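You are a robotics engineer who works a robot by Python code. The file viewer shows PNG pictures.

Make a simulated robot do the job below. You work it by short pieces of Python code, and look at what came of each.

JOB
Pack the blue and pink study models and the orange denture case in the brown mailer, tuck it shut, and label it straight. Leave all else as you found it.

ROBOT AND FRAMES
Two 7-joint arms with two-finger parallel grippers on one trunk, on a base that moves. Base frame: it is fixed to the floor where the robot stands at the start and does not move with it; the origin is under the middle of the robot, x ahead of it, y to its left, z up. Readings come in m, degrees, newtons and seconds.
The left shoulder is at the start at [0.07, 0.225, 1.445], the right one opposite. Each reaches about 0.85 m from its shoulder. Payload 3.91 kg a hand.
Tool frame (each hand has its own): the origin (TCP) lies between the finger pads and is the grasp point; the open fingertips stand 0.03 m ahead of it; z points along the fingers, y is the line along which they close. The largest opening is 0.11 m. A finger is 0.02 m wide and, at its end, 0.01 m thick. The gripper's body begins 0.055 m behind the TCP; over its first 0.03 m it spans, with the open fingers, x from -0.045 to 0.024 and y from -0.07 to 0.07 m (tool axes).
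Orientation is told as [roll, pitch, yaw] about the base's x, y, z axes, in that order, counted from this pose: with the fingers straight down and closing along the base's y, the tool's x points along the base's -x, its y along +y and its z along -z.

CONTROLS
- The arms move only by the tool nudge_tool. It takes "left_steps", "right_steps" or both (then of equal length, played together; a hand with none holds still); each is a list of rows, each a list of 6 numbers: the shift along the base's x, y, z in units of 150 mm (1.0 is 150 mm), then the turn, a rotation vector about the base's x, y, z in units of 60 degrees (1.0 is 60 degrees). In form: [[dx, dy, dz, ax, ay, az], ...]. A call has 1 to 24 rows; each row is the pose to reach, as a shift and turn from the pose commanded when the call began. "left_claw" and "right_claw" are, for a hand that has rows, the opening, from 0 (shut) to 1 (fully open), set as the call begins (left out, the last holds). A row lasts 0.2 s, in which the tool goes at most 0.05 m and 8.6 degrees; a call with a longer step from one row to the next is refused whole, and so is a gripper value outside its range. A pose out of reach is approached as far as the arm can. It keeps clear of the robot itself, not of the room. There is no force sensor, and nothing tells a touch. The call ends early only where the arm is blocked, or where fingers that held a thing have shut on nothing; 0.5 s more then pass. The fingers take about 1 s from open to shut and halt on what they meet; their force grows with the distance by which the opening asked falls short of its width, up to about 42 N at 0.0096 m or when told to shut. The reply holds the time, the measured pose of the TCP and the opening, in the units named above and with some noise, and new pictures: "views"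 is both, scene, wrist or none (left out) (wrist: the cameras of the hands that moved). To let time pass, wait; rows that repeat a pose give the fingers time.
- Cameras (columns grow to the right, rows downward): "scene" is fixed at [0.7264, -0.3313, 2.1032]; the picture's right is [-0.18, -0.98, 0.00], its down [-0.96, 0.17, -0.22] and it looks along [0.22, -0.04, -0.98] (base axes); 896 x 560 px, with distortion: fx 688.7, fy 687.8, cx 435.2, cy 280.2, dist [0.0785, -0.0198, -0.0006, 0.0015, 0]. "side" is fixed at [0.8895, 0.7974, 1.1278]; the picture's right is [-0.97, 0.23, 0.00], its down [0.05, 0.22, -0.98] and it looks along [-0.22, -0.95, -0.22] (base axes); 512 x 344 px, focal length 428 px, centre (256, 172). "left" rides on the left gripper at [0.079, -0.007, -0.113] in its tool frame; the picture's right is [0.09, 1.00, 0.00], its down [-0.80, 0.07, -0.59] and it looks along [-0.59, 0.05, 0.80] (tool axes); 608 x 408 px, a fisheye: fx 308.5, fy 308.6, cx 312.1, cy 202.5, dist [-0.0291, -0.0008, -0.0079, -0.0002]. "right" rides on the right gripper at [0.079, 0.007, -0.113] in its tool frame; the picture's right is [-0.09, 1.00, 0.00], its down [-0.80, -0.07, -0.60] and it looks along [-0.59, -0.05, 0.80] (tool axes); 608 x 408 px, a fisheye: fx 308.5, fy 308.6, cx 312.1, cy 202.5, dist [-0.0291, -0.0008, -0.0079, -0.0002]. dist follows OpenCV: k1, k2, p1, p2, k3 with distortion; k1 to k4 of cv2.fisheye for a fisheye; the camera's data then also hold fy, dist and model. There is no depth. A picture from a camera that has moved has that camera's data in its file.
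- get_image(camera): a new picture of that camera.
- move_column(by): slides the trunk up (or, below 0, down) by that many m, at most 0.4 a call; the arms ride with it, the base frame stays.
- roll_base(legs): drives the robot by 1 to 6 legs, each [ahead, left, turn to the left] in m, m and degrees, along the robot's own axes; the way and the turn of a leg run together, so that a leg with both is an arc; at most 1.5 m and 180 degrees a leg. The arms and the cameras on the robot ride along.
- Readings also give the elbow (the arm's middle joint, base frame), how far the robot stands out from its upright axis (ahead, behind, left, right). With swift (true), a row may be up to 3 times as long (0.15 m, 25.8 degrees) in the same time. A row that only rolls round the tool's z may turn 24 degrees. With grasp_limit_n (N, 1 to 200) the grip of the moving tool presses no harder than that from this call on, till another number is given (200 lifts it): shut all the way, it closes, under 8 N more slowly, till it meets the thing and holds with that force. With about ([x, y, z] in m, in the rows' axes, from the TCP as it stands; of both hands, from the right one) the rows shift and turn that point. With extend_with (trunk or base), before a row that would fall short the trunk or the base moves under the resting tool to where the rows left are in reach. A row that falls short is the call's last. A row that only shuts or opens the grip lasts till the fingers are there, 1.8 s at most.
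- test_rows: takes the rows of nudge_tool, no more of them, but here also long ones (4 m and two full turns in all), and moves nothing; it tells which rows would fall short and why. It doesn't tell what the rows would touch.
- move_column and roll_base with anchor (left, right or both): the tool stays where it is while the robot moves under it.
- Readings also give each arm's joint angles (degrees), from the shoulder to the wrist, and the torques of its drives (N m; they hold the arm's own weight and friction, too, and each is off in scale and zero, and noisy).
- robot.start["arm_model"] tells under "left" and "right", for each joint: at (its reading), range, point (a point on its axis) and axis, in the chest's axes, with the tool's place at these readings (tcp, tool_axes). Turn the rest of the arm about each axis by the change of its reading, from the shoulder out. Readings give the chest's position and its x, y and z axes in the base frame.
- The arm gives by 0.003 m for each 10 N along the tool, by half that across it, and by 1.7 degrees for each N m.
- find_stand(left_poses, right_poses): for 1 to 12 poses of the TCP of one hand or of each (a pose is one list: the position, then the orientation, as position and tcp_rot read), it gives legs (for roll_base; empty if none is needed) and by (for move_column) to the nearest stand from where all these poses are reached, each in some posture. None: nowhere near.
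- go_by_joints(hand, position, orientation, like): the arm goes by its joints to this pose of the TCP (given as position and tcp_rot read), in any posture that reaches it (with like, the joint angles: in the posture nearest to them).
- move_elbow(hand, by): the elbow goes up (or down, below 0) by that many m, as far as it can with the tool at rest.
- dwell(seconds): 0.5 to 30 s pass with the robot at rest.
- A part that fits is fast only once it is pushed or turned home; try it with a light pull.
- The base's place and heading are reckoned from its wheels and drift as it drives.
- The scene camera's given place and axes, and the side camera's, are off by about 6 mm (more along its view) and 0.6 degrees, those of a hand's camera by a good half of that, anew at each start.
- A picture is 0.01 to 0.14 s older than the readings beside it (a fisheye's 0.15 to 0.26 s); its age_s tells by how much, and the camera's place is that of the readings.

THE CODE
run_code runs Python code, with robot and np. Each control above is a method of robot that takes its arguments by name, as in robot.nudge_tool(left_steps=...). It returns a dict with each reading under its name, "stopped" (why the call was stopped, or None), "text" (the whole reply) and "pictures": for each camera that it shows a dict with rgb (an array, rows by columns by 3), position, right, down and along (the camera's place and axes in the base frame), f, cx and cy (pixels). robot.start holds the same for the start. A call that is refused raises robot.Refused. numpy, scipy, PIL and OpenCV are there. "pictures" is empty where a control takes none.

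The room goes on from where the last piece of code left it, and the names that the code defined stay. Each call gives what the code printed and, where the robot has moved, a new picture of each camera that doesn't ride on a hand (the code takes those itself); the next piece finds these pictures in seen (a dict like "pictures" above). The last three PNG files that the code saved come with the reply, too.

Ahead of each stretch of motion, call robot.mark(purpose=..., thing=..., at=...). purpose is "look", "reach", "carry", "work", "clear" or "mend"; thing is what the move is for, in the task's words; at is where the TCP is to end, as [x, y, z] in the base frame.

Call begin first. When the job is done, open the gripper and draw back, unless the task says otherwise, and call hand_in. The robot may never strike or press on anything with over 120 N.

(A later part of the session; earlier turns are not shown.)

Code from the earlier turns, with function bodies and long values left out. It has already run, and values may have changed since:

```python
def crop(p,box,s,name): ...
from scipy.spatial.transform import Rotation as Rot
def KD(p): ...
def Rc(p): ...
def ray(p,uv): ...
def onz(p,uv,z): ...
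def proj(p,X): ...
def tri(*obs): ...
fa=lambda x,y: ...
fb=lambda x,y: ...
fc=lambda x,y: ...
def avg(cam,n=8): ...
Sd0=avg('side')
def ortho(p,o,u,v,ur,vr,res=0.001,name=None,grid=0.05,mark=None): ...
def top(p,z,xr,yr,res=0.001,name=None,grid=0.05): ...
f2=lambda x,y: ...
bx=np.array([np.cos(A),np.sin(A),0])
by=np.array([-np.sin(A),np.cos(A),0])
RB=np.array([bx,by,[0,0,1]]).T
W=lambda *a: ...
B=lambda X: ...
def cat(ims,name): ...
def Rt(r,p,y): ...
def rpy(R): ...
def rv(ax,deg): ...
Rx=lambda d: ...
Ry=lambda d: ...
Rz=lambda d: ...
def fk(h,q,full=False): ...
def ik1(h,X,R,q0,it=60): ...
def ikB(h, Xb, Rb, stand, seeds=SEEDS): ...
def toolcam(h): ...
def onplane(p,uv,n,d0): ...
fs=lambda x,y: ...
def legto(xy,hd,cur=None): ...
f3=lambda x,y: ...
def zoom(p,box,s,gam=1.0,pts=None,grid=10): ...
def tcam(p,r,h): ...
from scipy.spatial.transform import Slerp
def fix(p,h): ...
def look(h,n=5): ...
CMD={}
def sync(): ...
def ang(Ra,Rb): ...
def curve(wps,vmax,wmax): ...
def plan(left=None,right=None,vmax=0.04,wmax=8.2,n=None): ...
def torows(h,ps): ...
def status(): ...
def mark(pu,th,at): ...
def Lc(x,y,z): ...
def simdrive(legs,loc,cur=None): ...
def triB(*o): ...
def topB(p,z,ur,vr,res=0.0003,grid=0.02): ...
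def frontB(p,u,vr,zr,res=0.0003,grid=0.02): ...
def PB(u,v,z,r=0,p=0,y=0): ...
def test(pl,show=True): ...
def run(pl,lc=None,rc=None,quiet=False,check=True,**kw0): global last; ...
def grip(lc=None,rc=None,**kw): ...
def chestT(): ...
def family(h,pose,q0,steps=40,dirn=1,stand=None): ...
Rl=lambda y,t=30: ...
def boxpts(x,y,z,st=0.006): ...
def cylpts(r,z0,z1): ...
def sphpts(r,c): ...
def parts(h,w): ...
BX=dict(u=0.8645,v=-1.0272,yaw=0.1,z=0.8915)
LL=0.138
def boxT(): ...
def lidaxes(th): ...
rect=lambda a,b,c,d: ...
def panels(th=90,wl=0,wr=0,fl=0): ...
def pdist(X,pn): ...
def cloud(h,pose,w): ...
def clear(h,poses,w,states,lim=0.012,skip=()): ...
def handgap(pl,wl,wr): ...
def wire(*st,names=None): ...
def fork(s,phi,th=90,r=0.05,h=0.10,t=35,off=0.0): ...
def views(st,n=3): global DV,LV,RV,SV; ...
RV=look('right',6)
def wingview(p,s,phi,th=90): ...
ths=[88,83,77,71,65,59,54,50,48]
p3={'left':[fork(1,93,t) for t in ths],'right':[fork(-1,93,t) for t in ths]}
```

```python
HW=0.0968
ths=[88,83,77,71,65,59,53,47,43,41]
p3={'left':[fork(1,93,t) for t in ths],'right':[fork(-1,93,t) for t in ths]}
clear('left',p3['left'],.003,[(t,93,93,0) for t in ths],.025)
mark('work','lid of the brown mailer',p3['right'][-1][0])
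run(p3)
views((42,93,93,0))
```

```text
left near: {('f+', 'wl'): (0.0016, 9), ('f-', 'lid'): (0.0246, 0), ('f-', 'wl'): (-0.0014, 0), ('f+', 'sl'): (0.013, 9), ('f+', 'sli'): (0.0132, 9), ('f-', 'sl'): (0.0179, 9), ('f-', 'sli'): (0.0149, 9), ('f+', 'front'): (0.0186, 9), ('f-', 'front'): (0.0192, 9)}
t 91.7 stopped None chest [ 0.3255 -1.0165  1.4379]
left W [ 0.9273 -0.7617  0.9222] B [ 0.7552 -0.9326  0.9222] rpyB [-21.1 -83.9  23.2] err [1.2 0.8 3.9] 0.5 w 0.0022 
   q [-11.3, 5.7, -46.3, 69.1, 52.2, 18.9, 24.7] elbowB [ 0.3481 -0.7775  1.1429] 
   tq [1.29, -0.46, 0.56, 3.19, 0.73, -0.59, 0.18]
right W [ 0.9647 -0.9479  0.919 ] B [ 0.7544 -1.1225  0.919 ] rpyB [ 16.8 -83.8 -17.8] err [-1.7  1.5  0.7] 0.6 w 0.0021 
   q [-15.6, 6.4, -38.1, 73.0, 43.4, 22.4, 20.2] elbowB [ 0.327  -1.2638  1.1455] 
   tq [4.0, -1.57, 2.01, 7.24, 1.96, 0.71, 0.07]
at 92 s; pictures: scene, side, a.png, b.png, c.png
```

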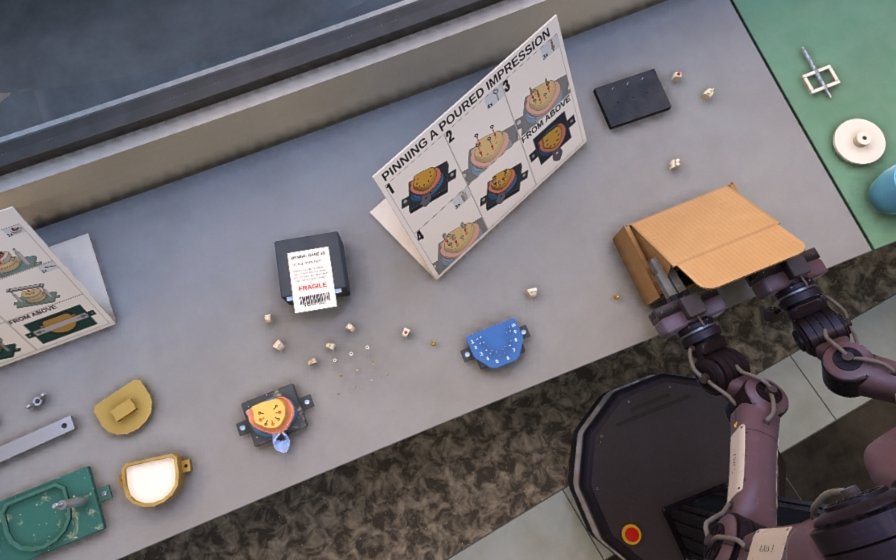

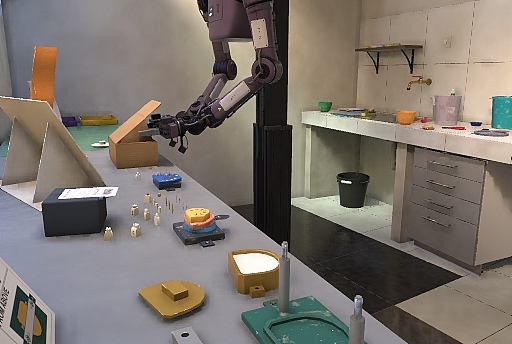

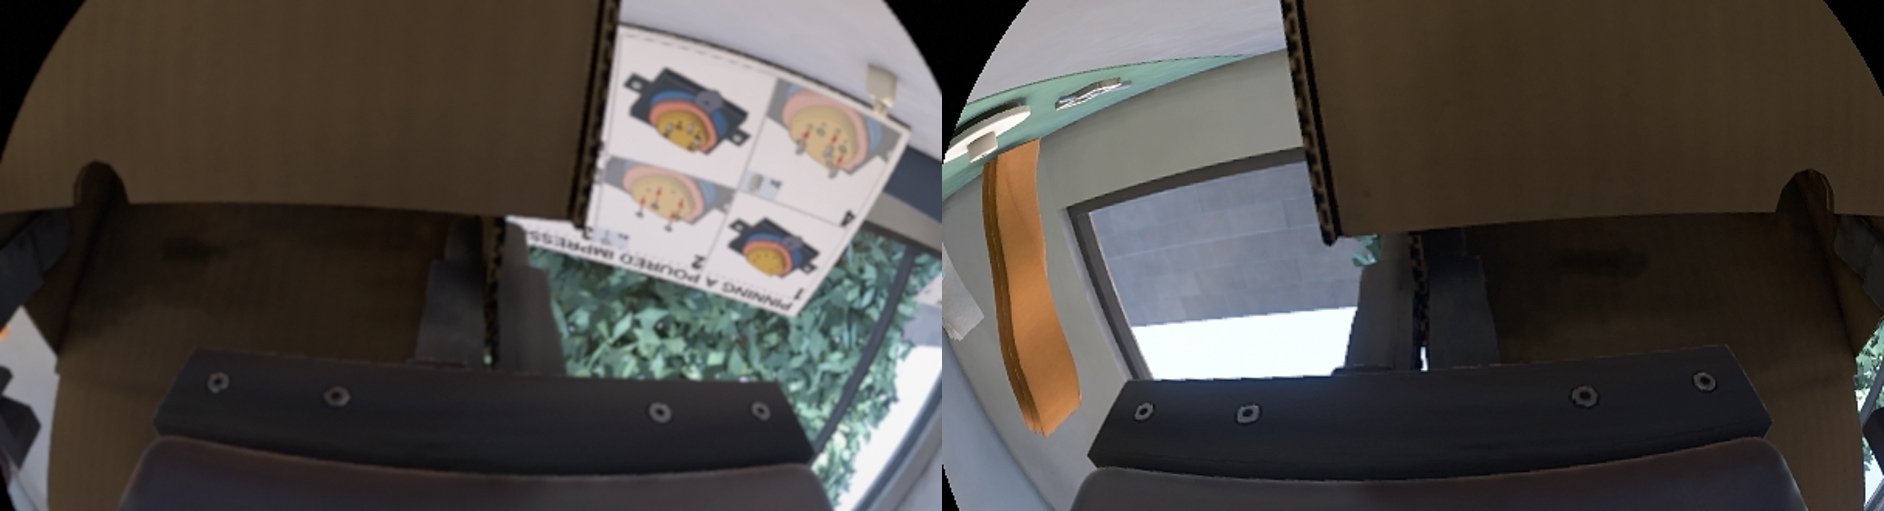

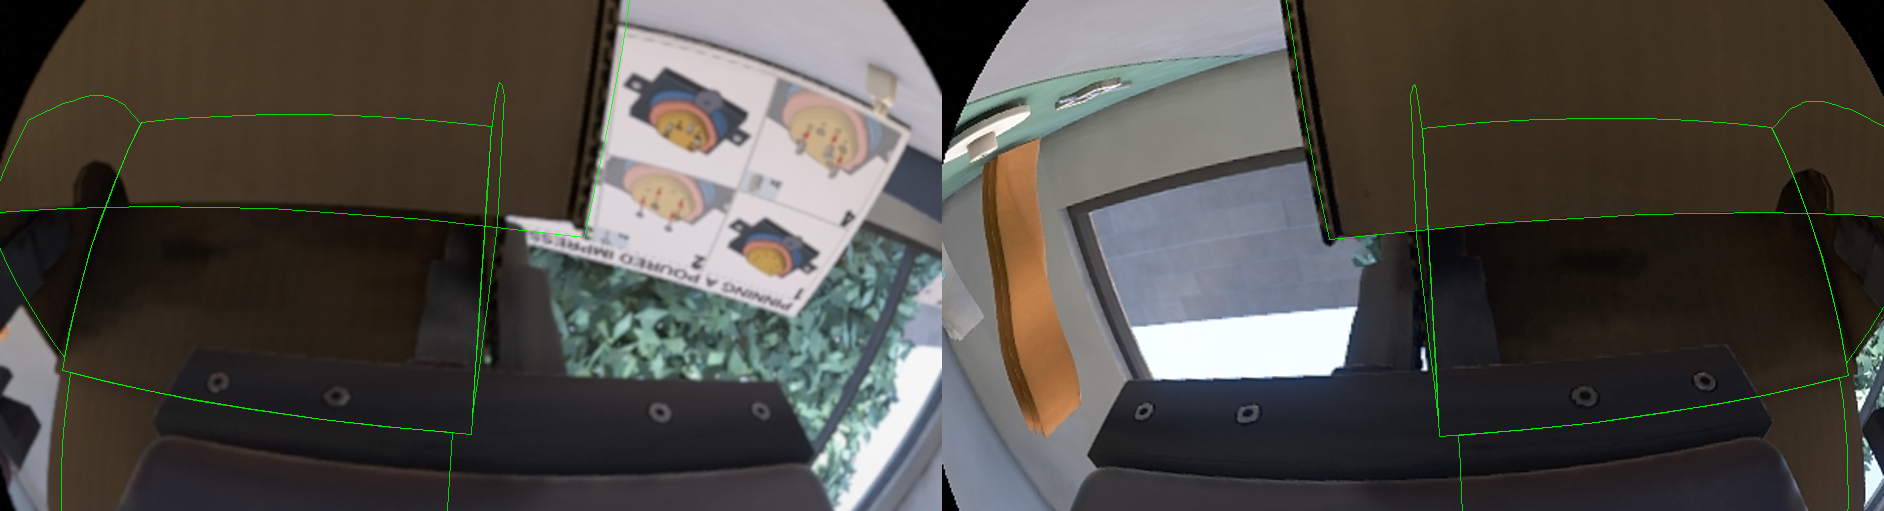

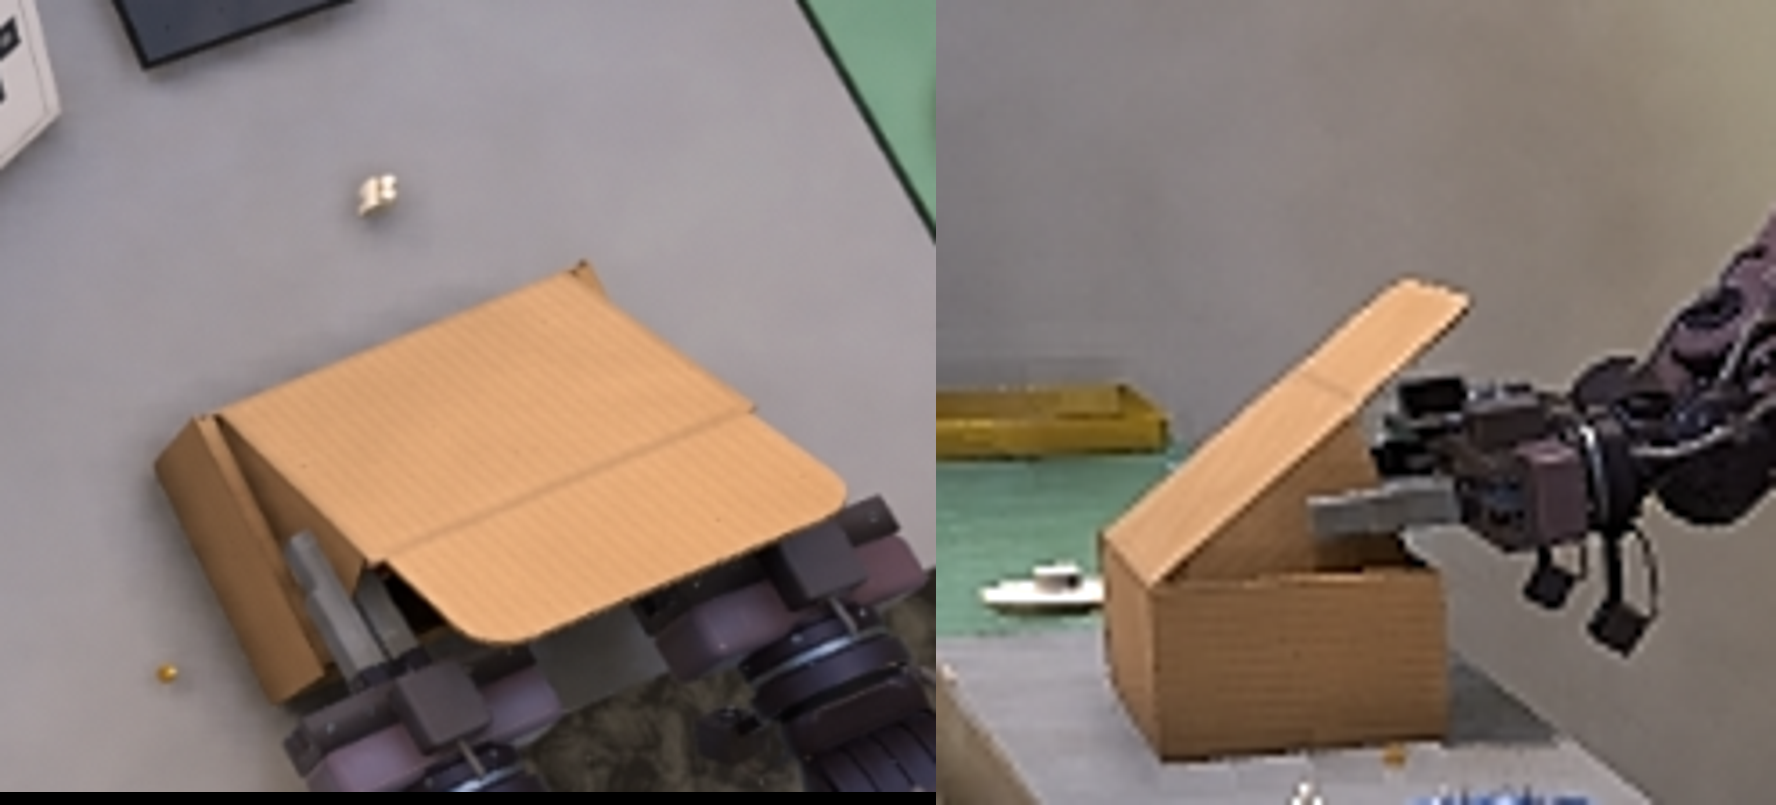

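```python
mark('clear','right wing of the brown mailer',W(0.70,-1.125,0.926))
grip(rc=0.022)
def flapfork(fl,th,r=0.05,vo=0.085):
    o,a,n,l=lidaxes(th);p=np.radians(fl);d=a*np.cos(p)+n*np.sin(p);m=-a*np.sin(p)+n*np.cos(p)
    X=o+a*LL+n*.0014-m*.0014+r*d-l*vo;z=l;x=-d
    return (W(X),RB@np.array([x,np.cross(z,x),z]).T)
def mix(Ra,Rb,f): return Slerp([0,1],Rot.from_matrix([Ra,Rb]))(f).as_matrix()
BX.update(u=0.867)
views((42,93,90,0))
T=flapfork(0,42,vo=0.15);Ra=CMD['right'][1];print(B(T[0]),ang(Ra,T[1]))
pr=plan(right=[(W(0.700,-1.125,0.926),mix(Ra,T[1],.03)),(W(0.690,-1.165,0.945),mix(Ra,T[1],.3)),(W(0.708,-1.187,0.99),mix(Ra,T[1],.7)),T])['right']
clear('right',pr,.03,(42,93,90,0),.02);handgap({'right':pr},.003,.03)
test({'right':pr+[flapfork(f,42) for f in range(0,100,12)]})
```

```text
t 93.3 stopped None chest [ 0.3253 -1.017   1.4379]
left W [ 0.9268 -0.7617  0.9215] B [ 0.7547 -0.9325  0.9215] rpyB [-22.2 -84.2  24.4] err [0.7 0.8 3.2] 0.7 w 0.0022 
   q [-11.2, 5.4, -46.2, 68.5, 52.5, 19.5, 25.0] elbowB [ 0.3484 -0.781   1.1402] 
   tq [1.6, -0.97, -0.01, 4.17, 0.72, -0.36, 0.17]
right W [ 0.9658 -0.9481  0.9182] B [ 0.7554 -1.1229  0.9182] rpyB [ 21.2 -83.4 -22.1] err [-0.6  1.3 -0.1] 0.4 w 0.0222 
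   q [-15.4, 6.3, -38.1, 73.0, 43.1, 21.9, 20.7] elbowB [ 0.3296 -1.2654  1.1438] 
   tq [3.47, -2.71, 0.26, 7.15, 0.56, 0.81, -0.02]
[ 0.7289 -1.1791  1.0173] 104.31723556578683
right near: {('f+', 'wr'): (0.0152, 0), ('f+', 'front'): (0.0194, 0), ('f-', 'wr'): (0.0109, 0), ('f-', 'front'): (0.0183, 0), ('f-', 'sr'): (0.0153, 0), ('f-', 'sri'): (0.017, 0)}
hand gap 0.066 row 0
24 rows: every row is in reach
at 93 s; pictures: scene, side, a.png, b.png, c.png
```

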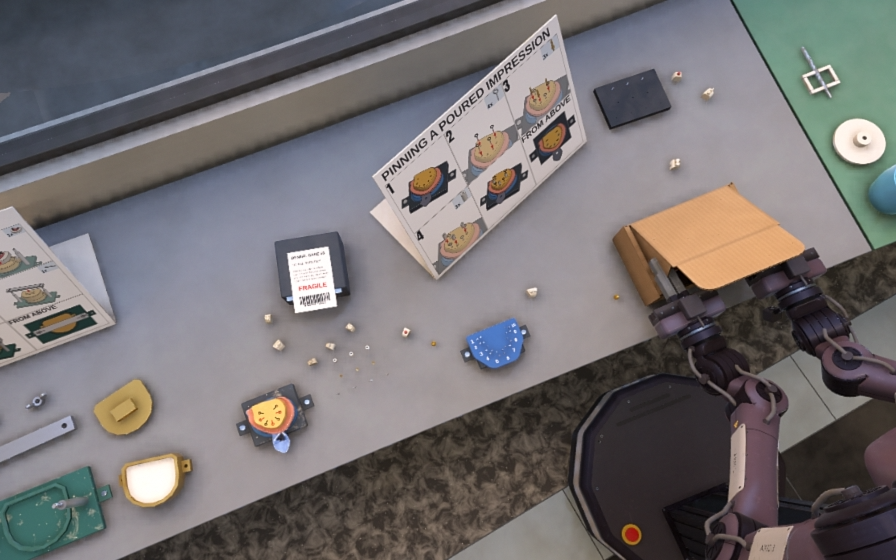

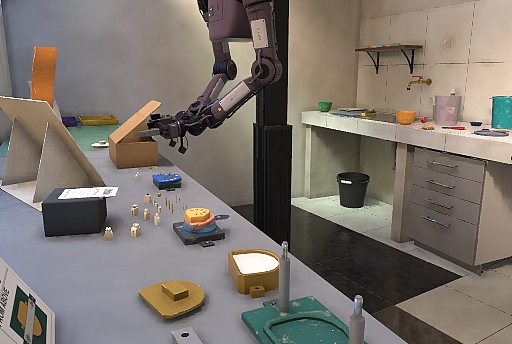

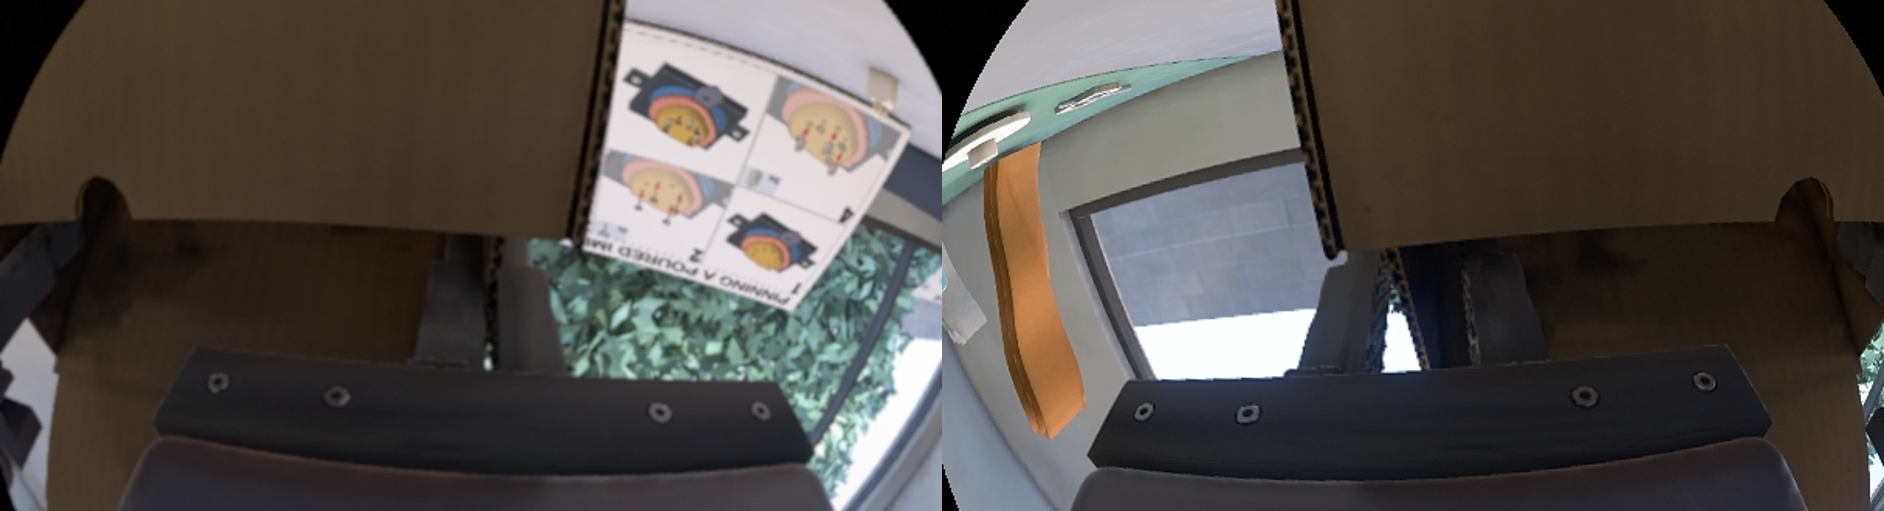

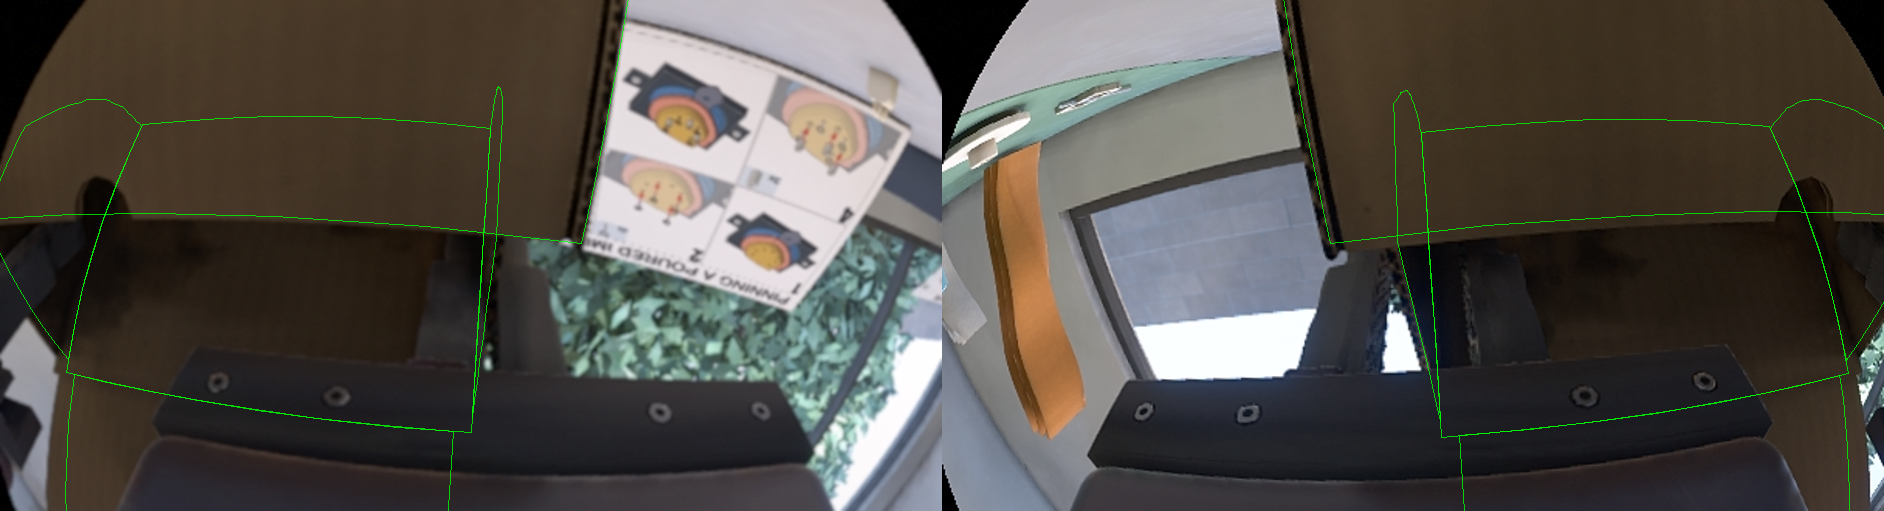

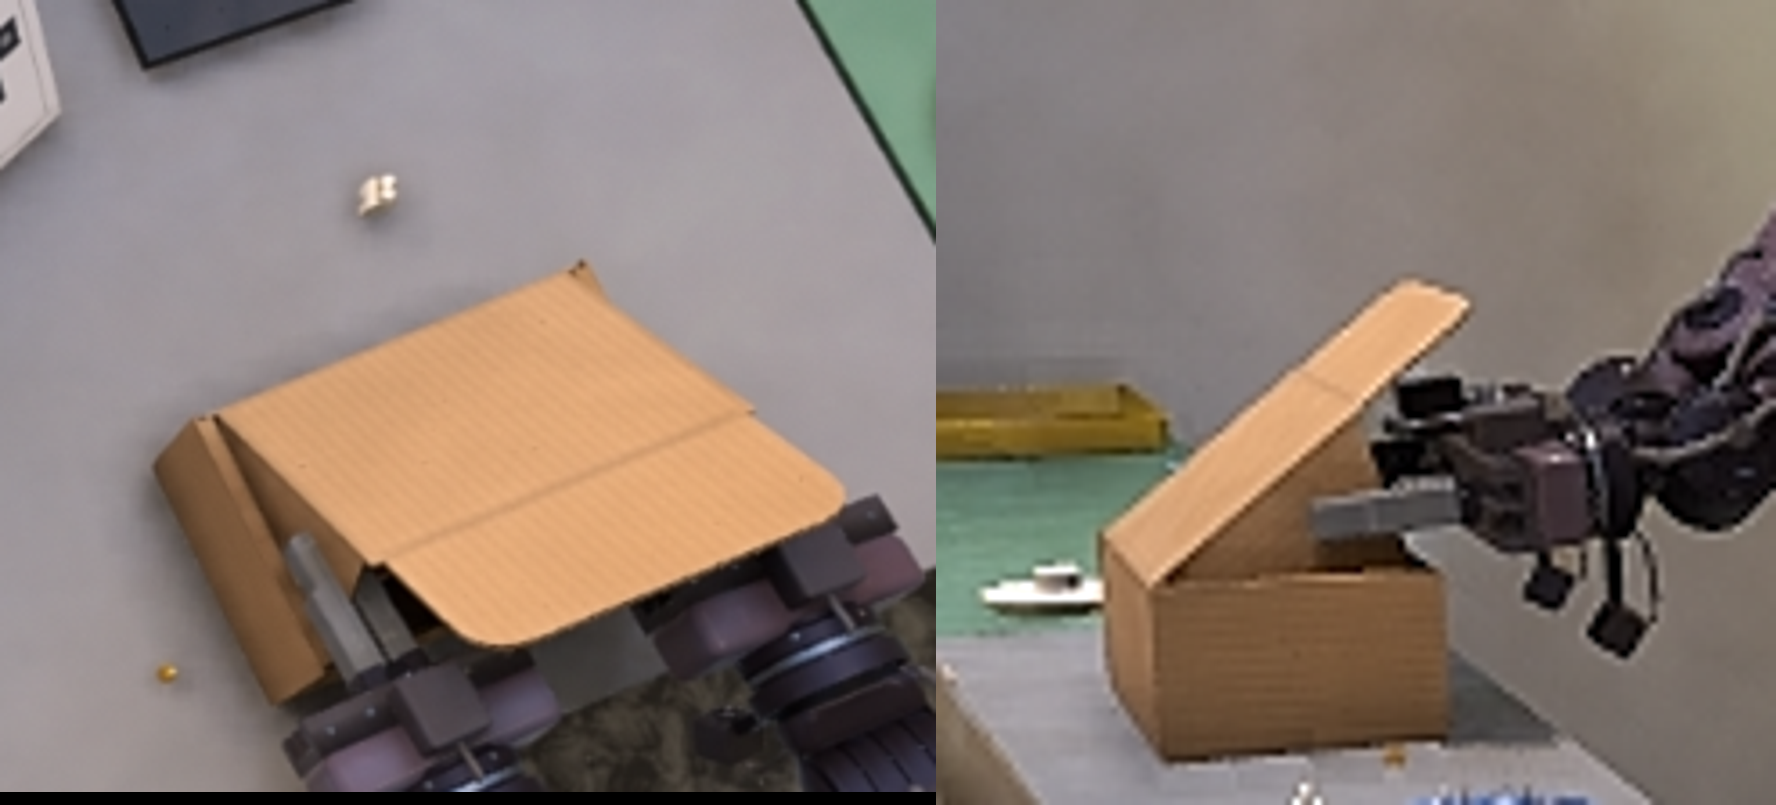

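```python
mark('reach','tuck flap of the brown mailer',flapfork(0,42)[0])
run({'right':pr},rc=0.03)
views((42,93,90,0));print(B(RV['tcp']))
zoom(RV,(0,0,608,330),3,grid=20,gam=.8,pts=wire(42,93,90,0,names=('lid','flap','wr','front','sr'))).save('b.png')
zoom(RV,(0,0,608,330),3,grid=20,gam=.8).save('a.png')
```

```text
t 97.5 stopped None chest [ 0.3262 -1.0192  1.4366]
left W [ 0.9263 -0.7621  0.9214] B [ 0.7541 -0.9328  0.9214] rpyB [-21.1 -84.2  23.4] err [0.2 0.4 3.1] 0.7 w 0.0022 
   q [-11.4, 5.5, -46.2, 68.7, 52.7, 19.5, 25.0] elbowB [ 0.3472 -0.7777  1.1393] 
   tq [2.12, -1.18, 0.1, 4.41, 0.57, -0.3, 0.17]
right W [ 0.9514 -1.0071  1.0171] B [ 0.7295 -1.1778  1.0171] rpyB [ -89.9  -42.  -179.8] err [ 0.3  1.3 -0.2] 0.3 w 0.0299 
   q [39.1, 54.4, -90.7, 75.0, 0.0, 69.3, -9.4] elbowB [ 0.5125 -1.4748  1.2909] 
   tq [11.25, 6.36, 6.53, 2.43, 0.91, 0.69, 0.02]
[ 0.7297 -1.1774  1.0181]
at 98 s; pictures: scene, side, c.png, b.png, a.png
```

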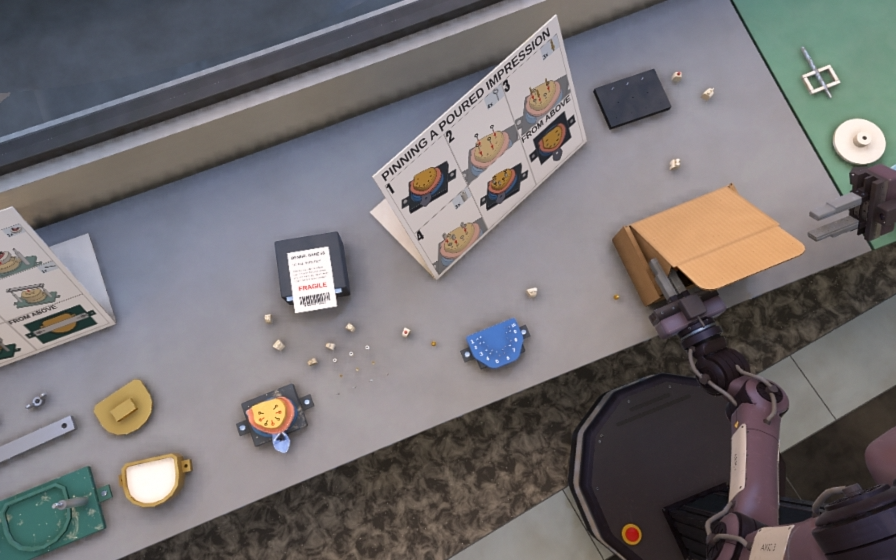

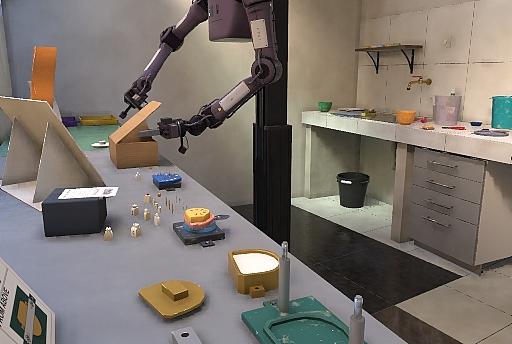

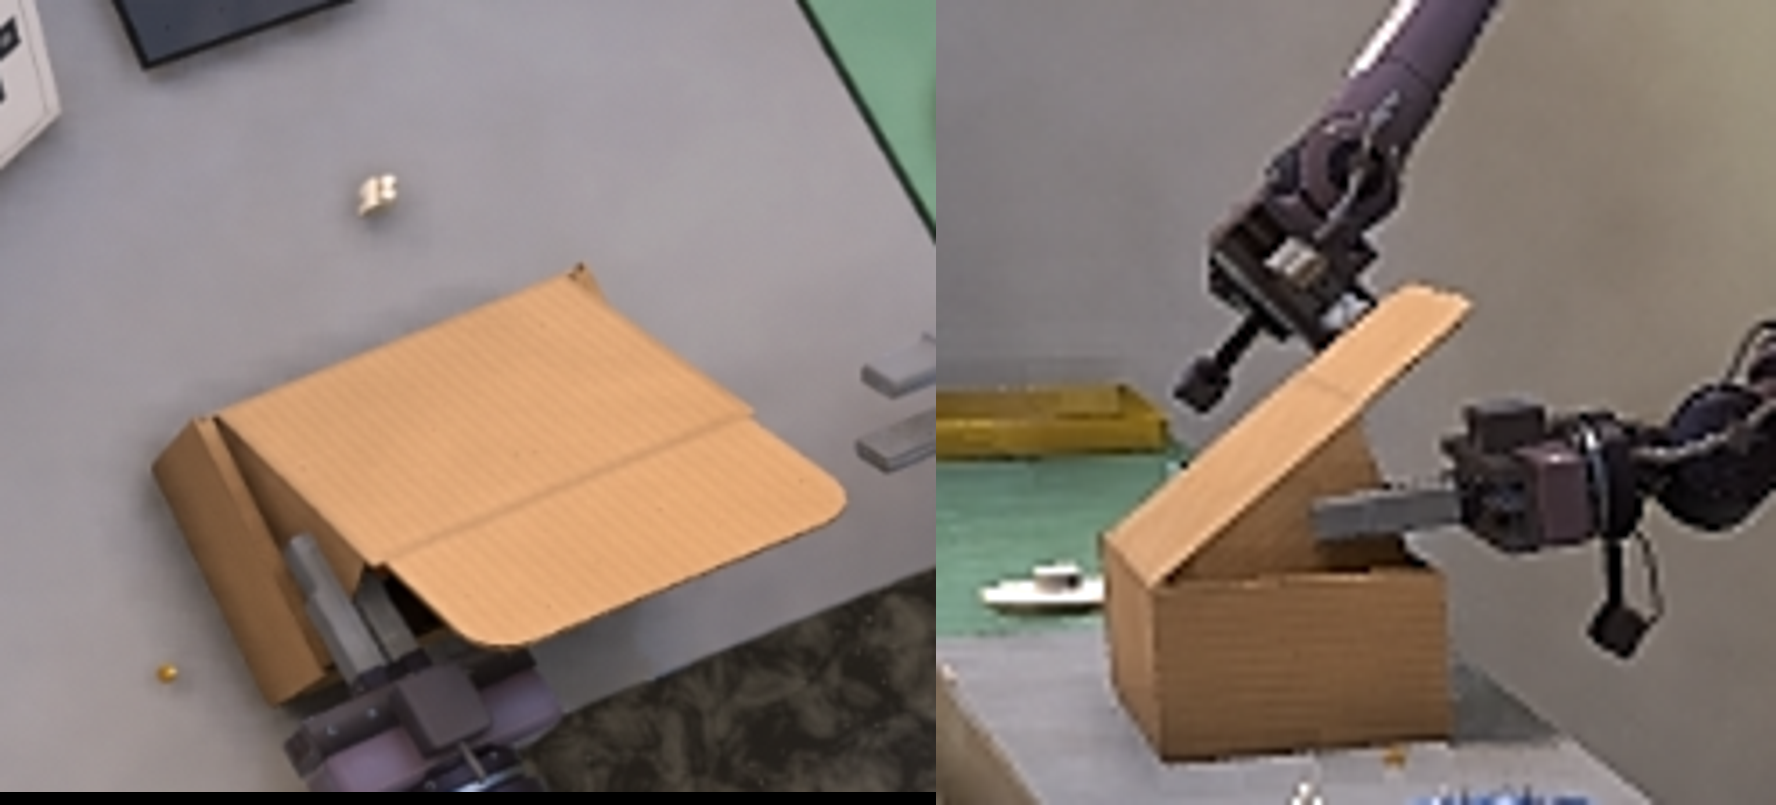

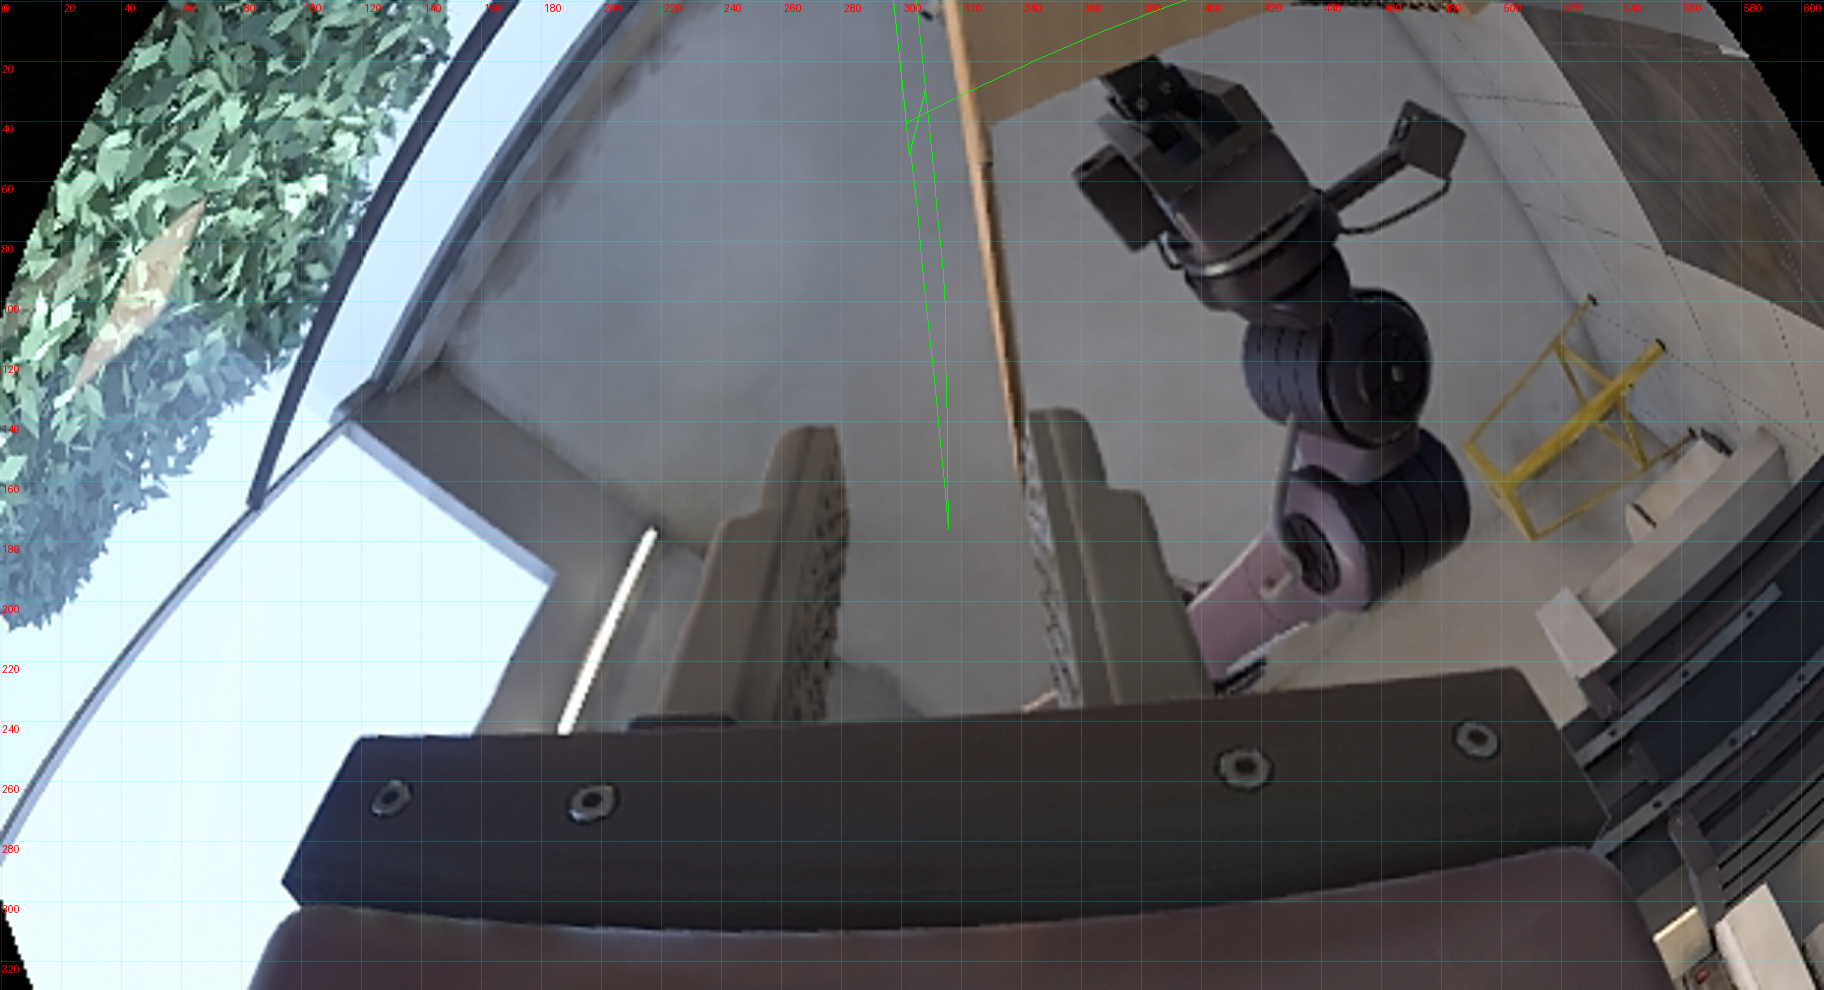

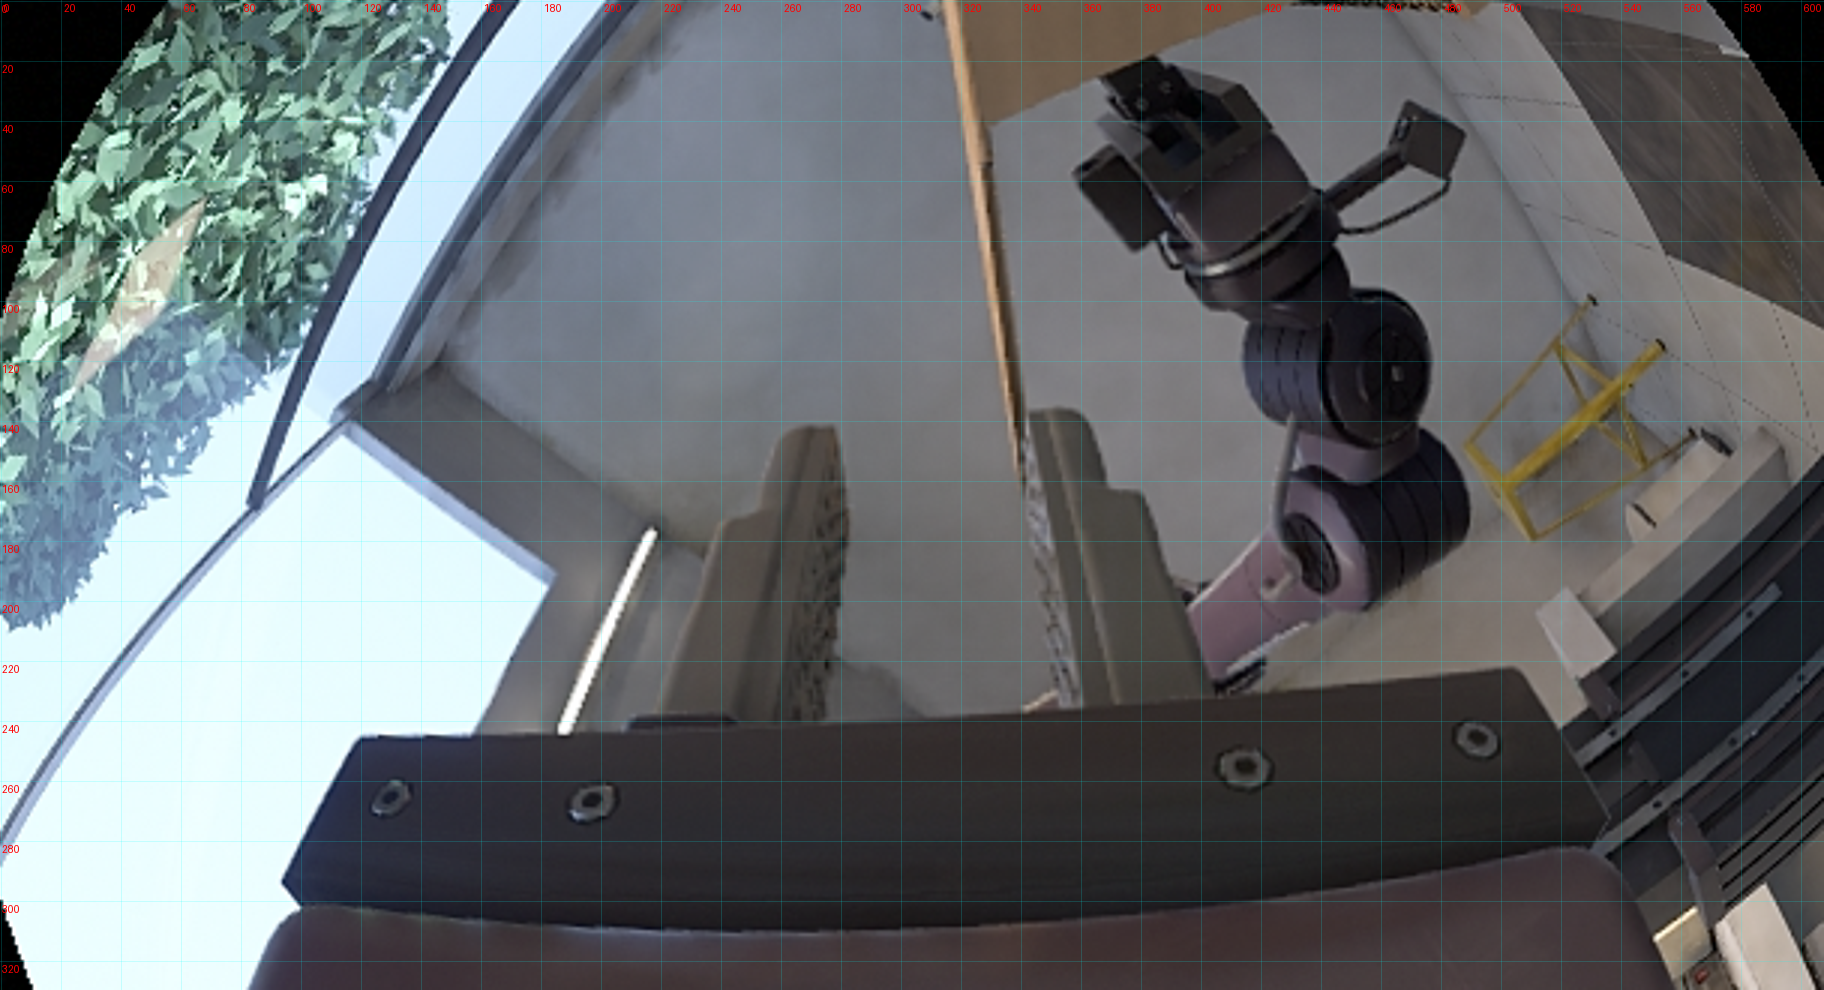

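```python
def sideB(p,v,ur,zr,res=0.0002,grid=0.01): return ortho(p,by*v,bx,[0,0,1],(ur[1],ur[0]),(zr[1],zr[0]),res,None,grid)
RV=look('right',6);RV1=RV
for n,uv,v in[('lid edge',(317,0),-1.125),('lid end',(328,54),-1.125),('wing corner',(330,41),-1.126),('wing edge',(432,0),-1.127),('flap',(333,100),-1.118),('flap',(339,155),-1.115)]: print(n,B(onplane(RV,uv,by,v)))
sideB(RV,-1.122,(0.68,0.88),(0.86,1.06)).save('a.png')
SV=avg('scene',8);DV=avg('side',8)
cat([zoom(SV,(600,170,820,315),6,grid=10)],'b.png');cat([zoom(Sd0,(100,90,170,175),10),zoom(DV,(100,90,170,175),10)],'c.png')
```

```text
lid edge [ 0.7792 -1.125   0.9585]
lid end [ 0.7549 -1.125   0.9761]
wing corner [ 0.7592 -1.126   0.9702]
wing edge [ 0.74   -1.127   0.9138]
flap [ 0.7331 -1.118   0.9942]
flap [ 0.704 -1.115  1.018]
at 98 s; pictures: a.png, b.png, c.png
```

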